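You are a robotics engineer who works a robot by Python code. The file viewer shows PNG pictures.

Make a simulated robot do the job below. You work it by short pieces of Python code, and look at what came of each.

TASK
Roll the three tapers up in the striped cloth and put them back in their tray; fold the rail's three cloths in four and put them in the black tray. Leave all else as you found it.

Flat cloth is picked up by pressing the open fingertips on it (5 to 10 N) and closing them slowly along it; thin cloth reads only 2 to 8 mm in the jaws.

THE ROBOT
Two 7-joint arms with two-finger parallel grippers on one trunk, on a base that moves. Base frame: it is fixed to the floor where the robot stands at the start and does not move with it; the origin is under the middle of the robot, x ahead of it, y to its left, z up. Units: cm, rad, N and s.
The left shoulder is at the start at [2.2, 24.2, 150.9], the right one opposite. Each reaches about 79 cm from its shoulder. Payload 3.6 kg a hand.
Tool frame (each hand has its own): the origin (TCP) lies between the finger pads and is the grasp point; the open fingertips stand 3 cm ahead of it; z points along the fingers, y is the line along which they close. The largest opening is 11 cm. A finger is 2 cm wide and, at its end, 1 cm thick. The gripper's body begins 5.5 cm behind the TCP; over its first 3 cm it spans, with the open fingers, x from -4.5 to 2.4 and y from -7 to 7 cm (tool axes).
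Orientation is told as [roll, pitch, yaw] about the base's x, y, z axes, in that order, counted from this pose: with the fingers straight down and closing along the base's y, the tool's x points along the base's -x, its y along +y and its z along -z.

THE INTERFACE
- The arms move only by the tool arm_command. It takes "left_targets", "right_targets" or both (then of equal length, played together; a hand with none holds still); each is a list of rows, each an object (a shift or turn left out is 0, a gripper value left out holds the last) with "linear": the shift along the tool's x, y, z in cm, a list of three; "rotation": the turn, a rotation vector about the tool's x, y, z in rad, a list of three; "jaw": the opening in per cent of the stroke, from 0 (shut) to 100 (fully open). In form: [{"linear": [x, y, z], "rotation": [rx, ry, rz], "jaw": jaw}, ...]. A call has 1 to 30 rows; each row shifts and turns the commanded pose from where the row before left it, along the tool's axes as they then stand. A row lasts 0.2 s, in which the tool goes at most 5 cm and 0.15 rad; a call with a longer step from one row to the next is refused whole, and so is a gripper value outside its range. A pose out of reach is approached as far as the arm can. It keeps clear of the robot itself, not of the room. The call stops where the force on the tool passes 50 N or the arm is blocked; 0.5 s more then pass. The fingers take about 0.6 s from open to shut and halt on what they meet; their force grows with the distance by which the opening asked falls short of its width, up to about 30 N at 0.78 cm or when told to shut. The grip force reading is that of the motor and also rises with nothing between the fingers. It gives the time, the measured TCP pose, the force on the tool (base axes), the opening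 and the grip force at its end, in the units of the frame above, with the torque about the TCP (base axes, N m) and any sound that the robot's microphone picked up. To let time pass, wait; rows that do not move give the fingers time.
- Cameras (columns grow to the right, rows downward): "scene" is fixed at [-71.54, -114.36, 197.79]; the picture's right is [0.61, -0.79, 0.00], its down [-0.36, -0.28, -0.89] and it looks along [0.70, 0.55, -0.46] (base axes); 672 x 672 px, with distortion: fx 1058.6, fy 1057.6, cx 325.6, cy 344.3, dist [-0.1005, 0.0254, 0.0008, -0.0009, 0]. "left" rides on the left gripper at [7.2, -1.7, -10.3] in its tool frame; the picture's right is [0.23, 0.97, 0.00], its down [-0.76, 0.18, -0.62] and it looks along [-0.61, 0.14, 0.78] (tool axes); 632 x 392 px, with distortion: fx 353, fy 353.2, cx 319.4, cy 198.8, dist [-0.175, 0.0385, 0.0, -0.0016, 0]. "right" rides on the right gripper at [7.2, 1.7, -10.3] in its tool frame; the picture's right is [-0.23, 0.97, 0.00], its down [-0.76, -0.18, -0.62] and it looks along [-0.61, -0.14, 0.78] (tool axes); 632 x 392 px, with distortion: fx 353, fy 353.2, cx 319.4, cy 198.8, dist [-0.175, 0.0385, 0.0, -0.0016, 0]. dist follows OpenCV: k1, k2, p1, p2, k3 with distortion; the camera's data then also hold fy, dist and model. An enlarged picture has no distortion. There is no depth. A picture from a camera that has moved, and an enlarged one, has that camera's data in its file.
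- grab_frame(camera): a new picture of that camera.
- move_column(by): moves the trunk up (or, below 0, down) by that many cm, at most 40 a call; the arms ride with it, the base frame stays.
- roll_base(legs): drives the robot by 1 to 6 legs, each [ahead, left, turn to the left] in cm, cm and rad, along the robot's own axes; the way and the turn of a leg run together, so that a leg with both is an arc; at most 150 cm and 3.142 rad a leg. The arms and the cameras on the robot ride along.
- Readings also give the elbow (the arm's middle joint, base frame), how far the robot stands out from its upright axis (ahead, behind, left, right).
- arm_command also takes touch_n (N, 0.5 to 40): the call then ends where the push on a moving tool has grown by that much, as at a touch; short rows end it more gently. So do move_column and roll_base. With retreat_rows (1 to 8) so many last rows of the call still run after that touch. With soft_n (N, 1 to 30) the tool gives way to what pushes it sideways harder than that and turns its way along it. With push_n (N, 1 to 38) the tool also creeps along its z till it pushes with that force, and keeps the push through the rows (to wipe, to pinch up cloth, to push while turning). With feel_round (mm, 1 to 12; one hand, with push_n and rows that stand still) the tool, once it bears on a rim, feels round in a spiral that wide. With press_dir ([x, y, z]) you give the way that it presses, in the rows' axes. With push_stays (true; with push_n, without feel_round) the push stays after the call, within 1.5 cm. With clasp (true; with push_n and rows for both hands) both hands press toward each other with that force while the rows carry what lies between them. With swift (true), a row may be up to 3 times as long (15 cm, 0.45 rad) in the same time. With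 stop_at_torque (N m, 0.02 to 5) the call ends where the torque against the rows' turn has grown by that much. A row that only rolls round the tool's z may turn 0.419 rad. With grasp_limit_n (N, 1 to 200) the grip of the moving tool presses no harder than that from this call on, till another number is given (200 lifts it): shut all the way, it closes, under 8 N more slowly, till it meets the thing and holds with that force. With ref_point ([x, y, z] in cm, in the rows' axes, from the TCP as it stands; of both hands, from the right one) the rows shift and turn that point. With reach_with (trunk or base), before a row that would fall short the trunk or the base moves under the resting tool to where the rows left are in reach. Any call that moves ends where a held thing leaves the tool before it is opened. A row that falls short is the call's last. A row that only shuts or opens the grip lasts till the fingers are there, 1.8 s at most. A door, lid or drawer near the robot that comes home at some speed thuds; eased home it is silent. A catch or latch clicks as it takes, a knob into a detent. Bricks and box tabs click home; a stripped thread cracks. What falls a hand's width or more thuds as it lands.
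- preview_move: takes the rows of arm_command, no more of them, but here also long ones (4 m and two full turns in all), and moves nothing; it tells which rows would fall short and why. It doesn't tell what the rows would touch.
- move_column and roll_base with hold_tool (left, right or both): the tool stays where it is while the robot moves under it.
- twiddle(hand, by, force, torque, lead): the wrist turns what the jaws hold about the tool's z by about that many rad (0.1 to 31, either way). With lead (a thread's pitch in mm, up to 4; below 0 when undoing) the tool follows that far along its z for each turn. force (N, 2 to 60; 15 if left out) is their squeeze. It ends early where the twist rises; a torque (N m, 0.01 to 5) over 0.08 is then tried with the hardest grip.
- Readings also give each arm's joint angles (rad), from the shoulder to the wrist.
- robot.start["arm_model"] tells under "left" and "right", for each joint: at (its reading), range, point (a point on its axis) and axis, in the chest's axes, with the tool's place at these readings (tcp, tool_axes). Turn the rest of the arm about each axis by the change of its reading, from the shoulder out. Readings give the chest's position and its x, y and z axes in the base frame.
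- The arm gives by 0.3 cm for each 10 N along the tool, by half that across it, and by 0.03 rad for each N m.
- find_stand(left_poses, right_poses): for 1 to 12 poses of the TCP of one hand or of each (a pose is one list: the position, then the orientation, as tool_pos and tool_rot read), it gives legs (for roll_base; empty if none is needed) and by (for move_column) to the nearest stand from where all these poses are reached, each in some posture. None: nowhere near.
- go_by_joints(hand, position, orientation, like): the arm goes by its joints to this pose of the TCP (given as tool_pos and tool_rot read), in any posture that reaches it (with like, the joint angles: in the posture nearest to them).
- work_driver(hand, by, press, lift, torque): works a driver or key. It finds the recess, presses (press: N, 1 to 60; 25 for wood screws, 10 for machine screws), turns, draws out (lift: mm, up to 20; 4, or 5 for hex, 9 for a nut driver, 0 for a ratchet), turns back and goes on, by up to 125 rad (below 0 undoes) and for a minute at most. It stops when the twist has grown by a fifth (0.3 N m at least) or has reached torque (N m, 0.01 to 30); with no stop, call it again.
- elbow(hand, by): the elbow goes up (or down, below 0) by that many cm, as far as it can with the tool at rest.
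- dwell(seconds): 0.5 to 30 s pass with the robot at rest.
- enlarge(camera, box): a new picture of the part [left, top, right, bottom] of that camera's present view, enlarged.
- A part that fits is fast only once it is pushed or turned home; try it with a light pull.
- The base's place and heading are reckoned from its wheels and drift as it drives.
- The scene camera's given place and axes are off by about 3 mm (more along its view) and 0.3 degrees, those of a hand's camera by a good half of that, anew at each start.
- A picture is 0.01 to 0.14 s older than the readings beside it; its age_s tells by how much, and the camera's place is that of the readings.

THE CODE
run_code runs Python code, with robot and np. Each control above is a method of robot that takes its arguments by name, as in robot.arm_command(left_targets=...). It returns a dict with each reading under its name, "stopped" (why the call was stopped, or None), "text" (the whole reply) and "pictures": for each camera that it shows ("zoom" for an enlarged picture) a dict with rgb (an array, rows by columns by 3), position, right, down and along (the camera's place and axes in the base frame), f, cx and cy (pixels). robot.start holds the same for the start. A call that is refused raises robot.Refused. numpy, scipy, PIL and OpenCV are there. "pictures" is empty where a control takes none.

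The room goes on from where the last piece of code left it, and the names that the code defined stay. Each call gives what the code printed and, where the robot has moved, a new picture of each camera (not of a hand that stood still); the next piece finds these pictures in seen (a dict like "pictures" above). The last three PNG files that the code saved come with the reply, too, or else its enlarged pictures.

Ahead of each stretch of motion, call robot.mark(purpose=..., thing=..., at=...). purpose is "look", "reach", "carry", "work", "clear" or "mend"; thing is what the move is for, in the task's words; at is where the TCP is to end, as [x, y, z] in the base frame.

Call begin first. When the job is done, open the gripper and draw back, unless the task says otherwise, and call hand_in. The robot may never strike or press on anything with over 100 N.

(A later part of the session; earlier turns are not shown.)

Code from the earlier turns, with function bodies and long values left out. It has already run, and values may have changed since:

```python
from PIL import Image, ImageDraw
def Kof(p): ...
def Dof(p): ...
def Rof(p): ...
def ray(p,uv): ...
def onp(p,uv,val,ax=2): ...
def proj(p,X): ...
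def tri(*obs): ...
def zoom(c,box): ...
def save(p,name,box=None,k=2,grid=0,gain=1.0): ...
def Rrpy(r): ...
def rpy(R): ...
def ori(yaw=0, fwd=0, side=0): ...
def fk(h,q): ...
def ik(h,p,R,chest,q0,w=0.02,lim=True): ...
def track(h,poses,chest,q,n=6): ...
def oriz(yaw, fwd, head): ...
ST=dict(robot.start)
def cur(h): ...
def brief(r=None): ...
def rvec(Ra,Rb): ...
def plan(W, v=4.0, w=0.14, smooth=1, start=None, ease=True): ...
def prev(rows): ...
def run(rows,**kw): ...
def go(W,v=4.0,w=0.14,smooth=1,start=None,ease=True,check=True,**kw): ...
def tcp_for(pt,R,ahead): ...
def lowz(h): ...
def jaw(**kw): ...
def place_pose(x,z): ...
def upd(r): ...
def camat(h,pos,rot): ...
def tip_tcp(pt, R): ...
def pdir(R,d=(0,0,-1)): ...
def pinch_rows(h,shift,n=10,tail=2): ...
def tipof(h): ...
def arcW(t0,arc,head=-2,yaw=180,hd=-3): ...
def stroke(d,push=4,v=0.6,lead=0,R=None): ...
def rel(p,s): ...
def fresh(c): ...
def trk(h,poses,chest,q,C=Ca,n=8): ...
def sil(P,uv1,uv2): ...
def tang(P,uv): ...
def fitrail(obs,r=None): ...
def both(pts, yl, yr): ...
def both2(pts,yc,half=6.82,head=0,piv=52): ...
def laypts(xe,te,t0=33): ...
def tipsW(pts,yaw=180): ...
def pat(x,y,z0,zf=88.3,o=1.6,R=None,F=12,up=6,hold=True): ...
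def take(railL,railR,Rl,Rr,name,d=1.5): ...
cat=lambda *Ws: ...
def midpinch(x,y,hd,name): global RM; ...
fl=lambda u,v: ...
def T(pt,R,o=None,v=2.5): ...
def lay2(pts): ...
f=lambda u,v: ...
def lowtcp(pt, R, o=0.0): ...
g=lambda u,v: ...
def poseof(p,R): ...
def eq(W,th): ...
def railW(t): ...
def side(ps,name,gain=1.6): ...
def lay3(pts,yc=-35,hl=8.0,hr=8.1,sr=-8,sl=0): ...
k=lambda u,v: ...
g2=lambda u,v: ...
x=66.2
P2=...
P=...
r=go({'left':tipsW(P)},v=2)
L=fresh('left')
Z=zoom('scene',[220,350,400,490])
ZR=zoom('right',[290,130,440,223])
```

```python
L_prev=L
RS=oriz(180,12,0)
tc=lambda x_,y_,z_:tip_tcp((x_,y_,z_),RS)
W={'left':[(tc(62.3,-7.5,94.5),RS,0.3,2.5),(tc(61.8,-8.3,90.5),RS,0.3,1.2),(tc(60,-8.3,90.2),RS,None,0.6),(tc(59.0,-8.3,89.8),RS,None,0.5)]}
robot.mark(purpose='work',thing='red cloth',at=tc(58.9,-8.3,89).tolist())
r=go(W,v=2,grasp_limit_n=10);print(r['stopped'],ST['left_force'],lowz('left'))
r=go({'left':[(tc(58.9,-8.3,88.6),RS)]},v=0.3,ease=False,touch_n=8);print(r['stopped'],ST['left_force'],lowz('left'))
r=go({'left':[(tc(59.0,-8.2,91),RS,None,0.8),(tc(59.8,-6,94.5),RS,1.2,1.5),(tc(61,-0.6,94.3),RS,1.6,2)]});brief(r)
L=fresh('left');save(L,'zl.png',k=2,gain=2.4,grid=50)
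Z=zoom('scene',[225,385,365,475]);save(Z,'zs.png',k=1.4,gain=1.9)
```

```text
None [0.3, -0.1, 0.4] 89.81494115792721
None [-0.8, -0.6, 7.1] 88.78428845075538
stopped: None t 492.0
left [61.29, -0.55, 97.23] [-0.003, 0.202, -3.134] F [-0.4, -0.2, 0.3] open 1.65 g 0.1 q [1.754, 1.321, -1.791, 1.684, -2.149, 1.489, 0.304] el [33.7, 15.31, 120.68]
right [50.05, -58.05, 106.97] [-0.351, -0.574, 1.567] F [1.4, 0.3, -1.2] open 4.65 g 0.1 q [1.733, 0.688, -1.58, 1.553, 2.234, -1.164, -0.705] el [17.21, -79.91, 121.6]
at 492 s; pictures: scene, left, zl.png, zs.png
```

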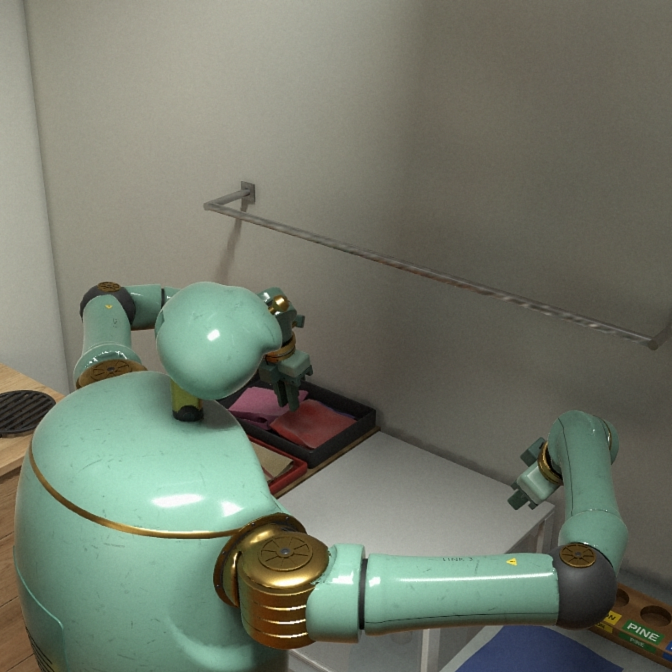

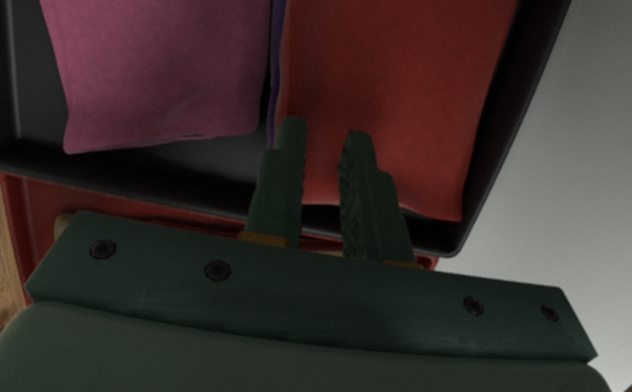

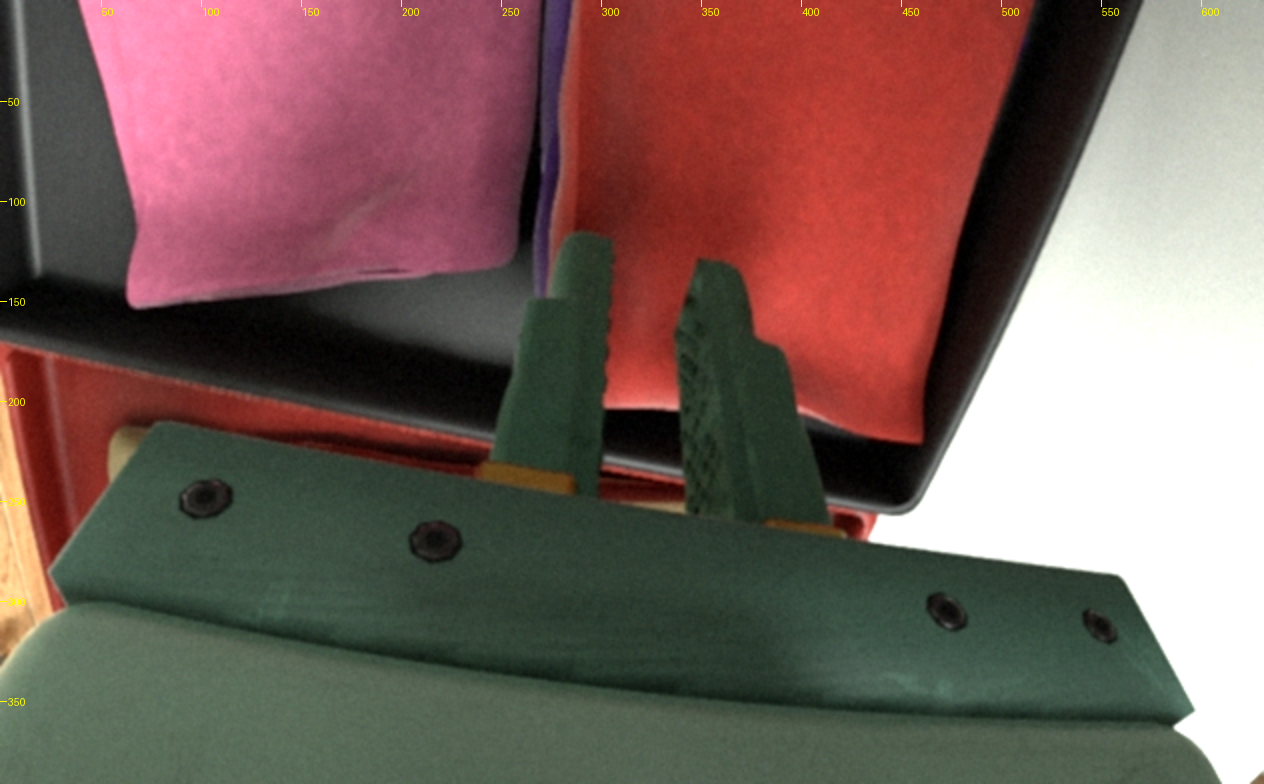

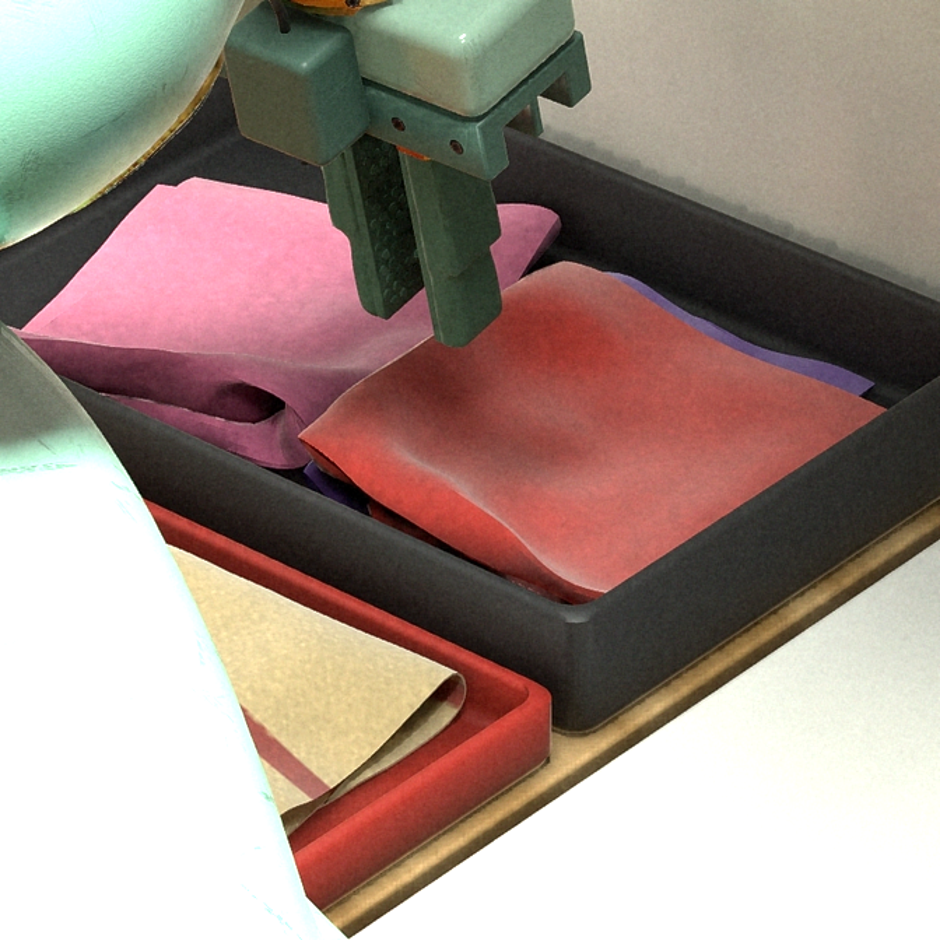

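```python
print('pink corner',tri((L_prev,(88,206)),(L,(65,151))))
robot.mark(purpose='work',thing='red cloth',at=tc(61,-0.6,89).tolist())
go({'left':[(tc(61,-0.6,90.4),RS,1.6,1.2)]},ease=False)
r=go({'left':[(tc(61,-0.6,88.6),RS)]},v=0.35,ease=False,touch_n=10);print(r['stopped'],ST['left_force'],lowz('left'))
robot.mark(purpose='clear',thing='red cloth',at=tc(60.8,2,96).tolist())
r=go({'left':[(tc(61,-0.6,91.5),RS,None,1),(tc(60.8,2,96),RS,None,2)]});brief(r)
L2=fresh('left');save(L2,'zl.png',k=2,gain=2.4,grid=50)
Z=zoom('scene',[215,385,365,475]);save(Z,'zs.png',k=1.4,gain=1.9)
ZR=zoom('right',[290,130,440,223]);save(ZR,'zr.png',k=1.4,gain=2.0)
```

```text
pink corner (array([57.31, 13.29, 90.62]), [0.04, 0.04])
None [-0.5, -1.3, 5.6] 88.87463262645268
stopped: None t 496.8
left [61.11, 2.05, 98.95] [-0.003, 0.213, -3.136] F [-0.3, -0.2, 0.5] open 1.65 g 0.1 q [1.758, 1.382, -1.738, 1.681, -2.155, 1.538, 0.211] el [32.2, 16.51, 120.81]
right [50.04, -58.03, 106.98] [-0.351, -0.574, 1.567] F [1.5, 0.4, -1.0] open 4.65 g 0.1 q [1.733, 0.688, -1.58, 1.553, 2.234, -1.164, -0.705] el [17.21, -79.91, 121.6]
at 497 s; pictures: scene, left, zl.png, zs.png, zr.png
```

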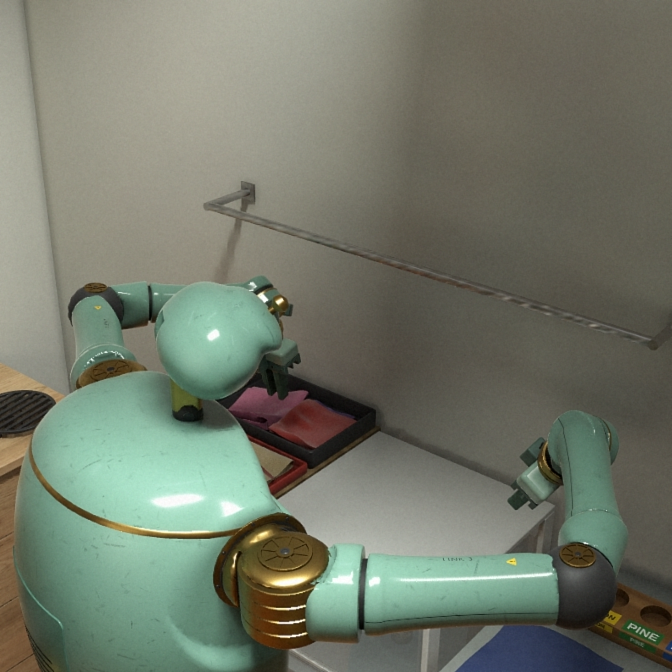

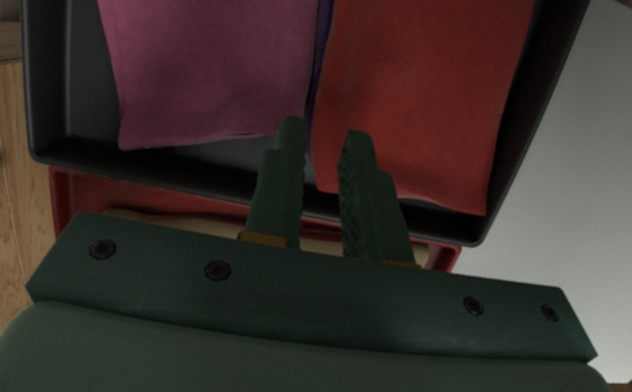

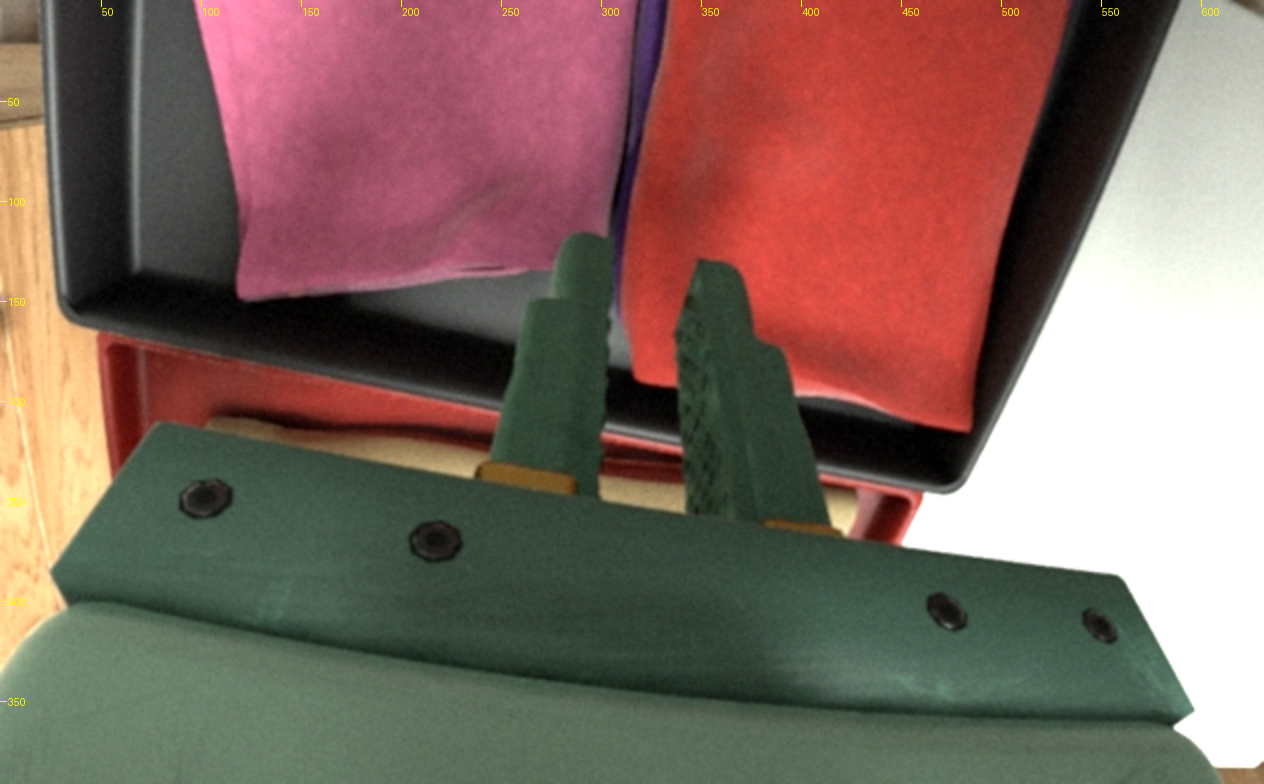

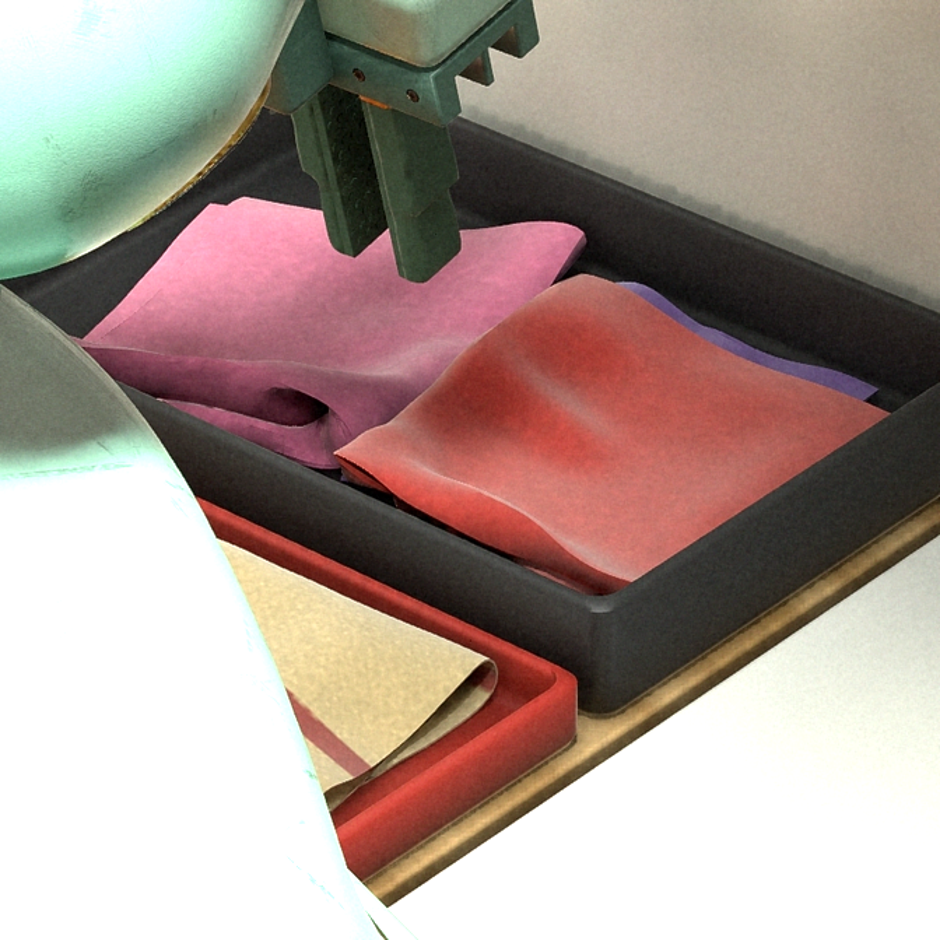

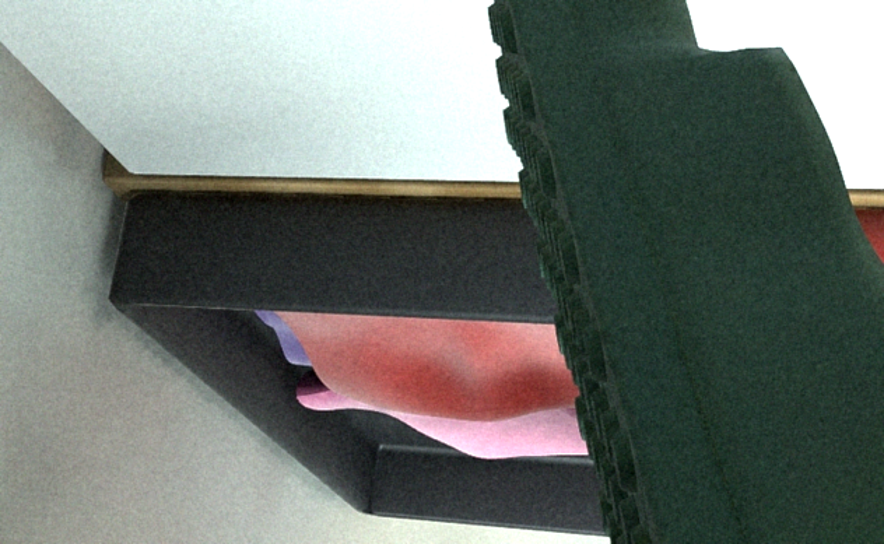

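```python
pr,Rr0=cur('right')
RE=oriz(180,22,-5)
W={'left':[((57,1.5,106),RE,5),((47,0,114),RE,9)],'right':[(pr+[-3,-1,2],Rr0,6.5),(pr+[-8,-3,6],ori(90,20,20),9)]}
t=prev(plan(W,v=3));print(t)
robot.mark(purpose='clear',thing='black tray',at=[47,0,114])
r=go(W,v=3,grasp_limit_n=200);brief(r)
L=fresh('left');save(L,'zl.png',k=2,gain=1.8,grid=50)
save(zoom('scene',[200,350,400,520]),'zs.png',k=1.4,gain=1.8)
```

```text
every row is in reach
stopped: None t 499.2
left [47.04, 0.12, 113.95] [0.005, 0.384, 3.054] F [-0.3, 0.2, 0.4] open 9.06 g 0.0 q [2.082, 1.724, -1.47, 2.307, -2.288, 2.098, 0.093] el [22.7, 20.99, 120.02]
right [42.07, -61.09, 113.02] [-0.341, -0.351, 1.566] F [1.0, 0.3, -1.2] open 9.03 g 0.1 q [1.986, 0.876, -1.632, 1.873, 2.239, -1.401, -0.443] el [11.39, -82.71, 126.49]
at 499 s; pictures: scene, right, left, zl.png, zs.png
```

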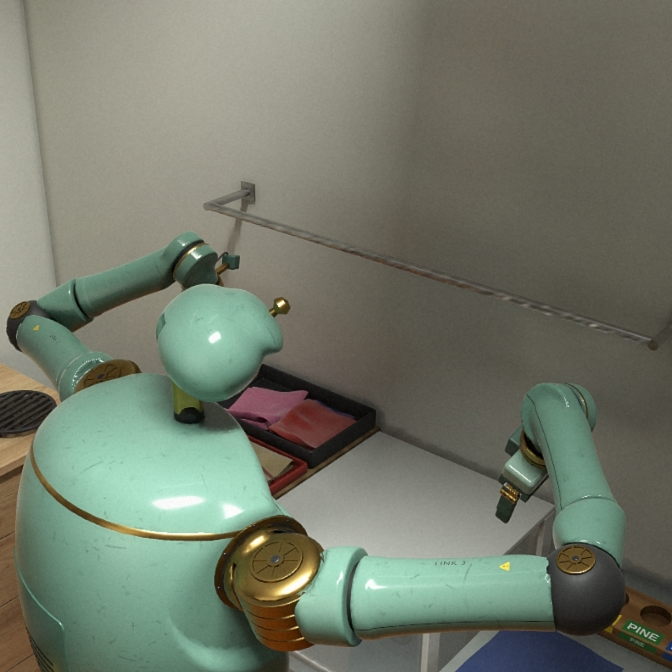

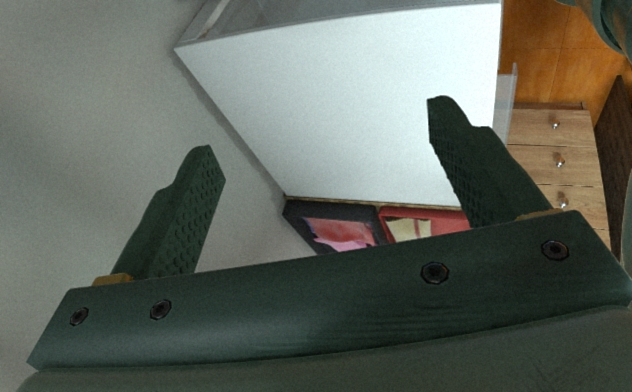

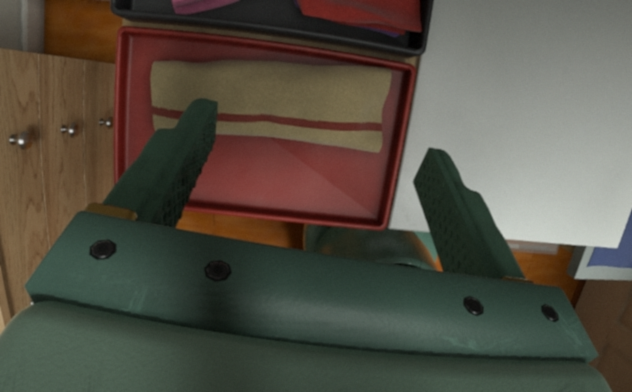

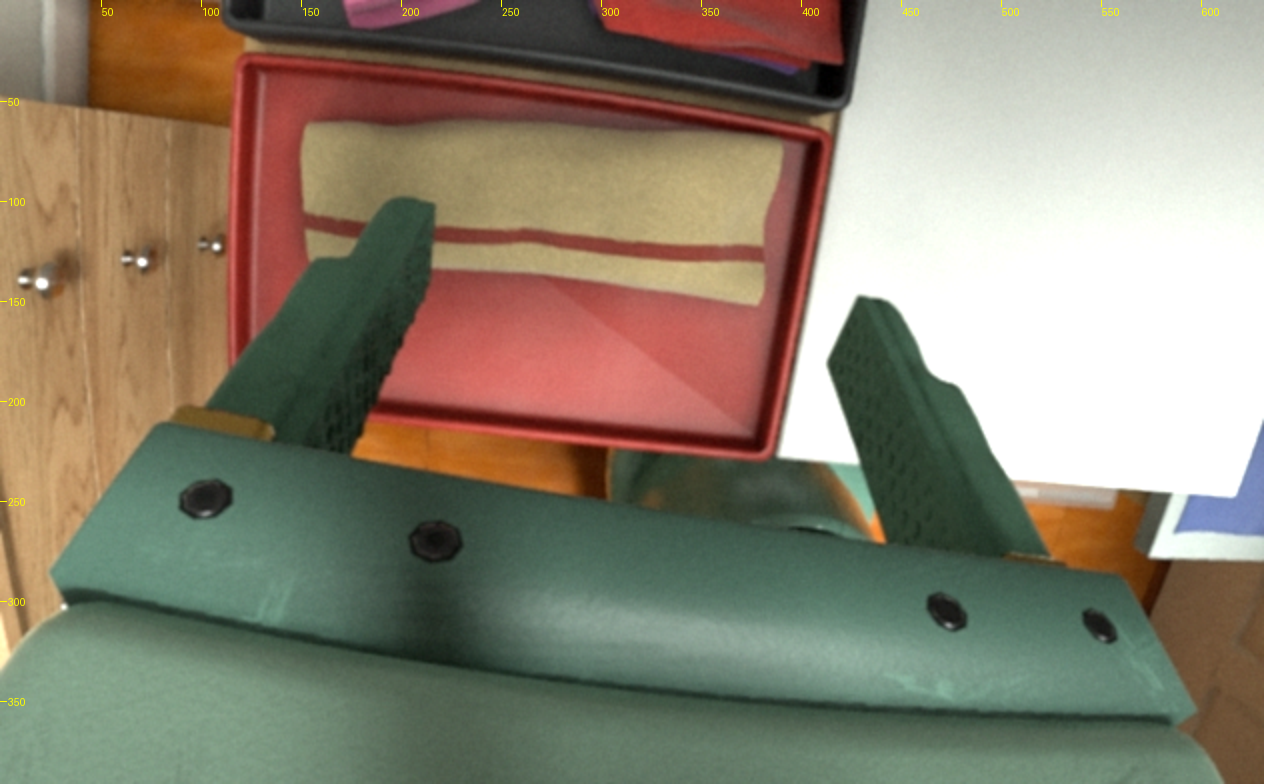

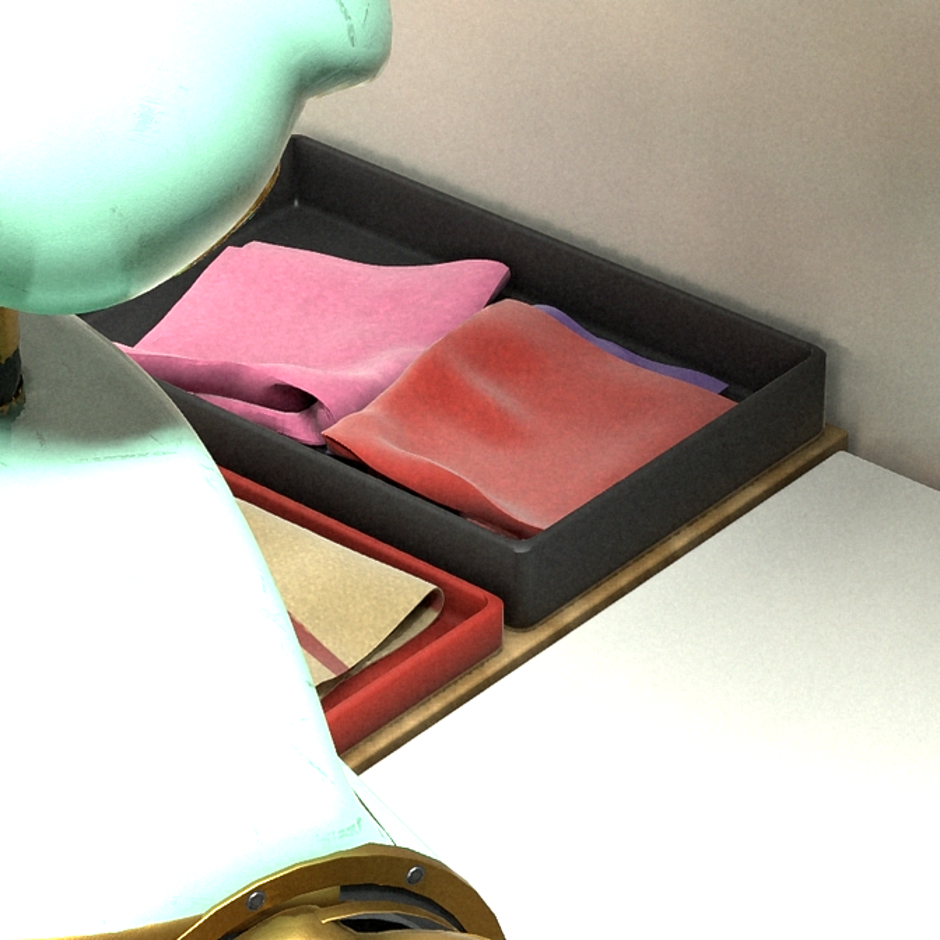

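```python
a=robot.start['pictures']['scene']['rgb'];b=fresh('scene')['rgb']
Image.fromarray(np.clip(np.hstack([a,b])*1.2,0,255).astype(np.uint8)).save('cmp.png')
save(zoom('right',[270,180,480,270]),'zr.png',k=1.5,gain=1.6)
```

```text
at 499 s; pictures: cmp.png, zr.png
```

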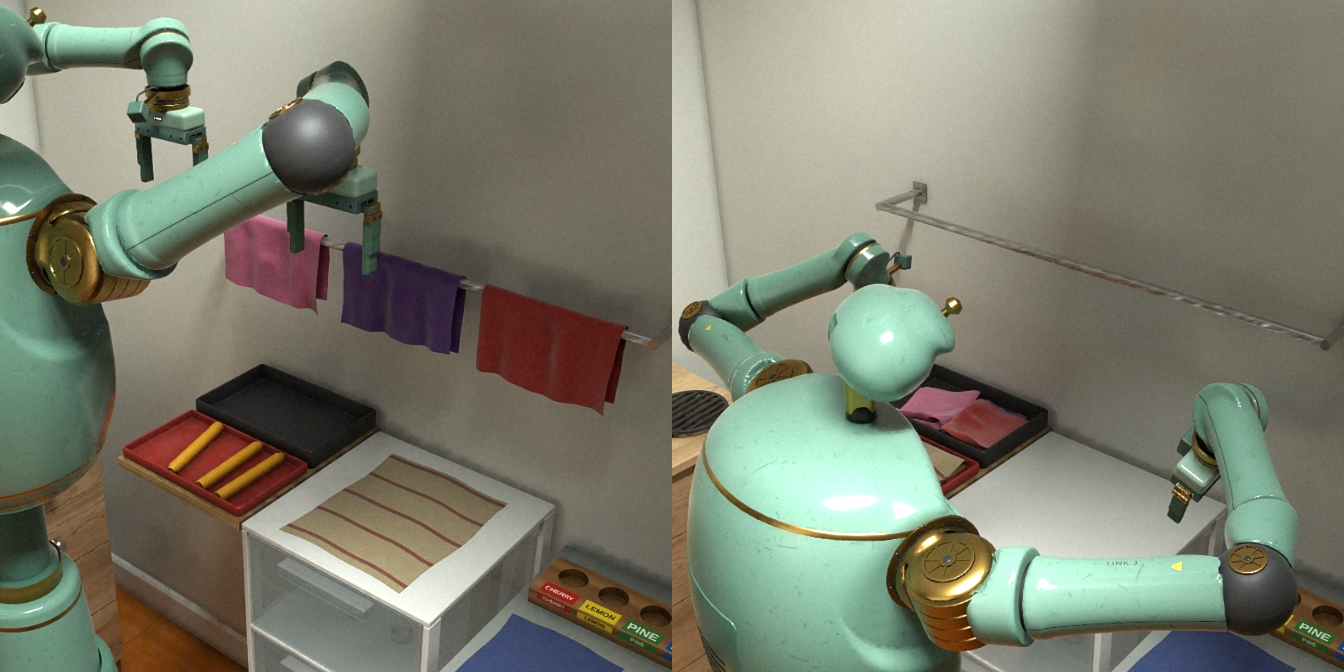

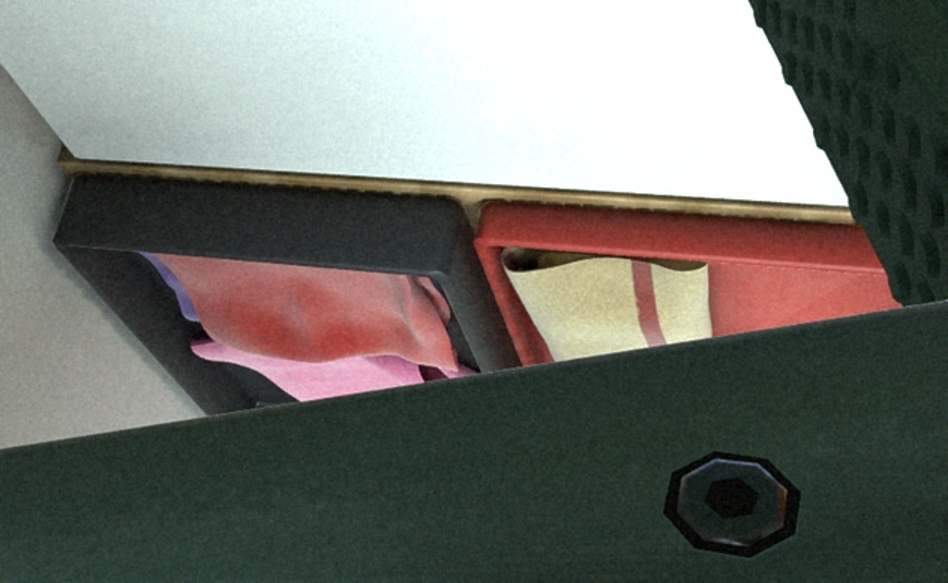

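Request:
hand_in()

```text
Handed in.
```

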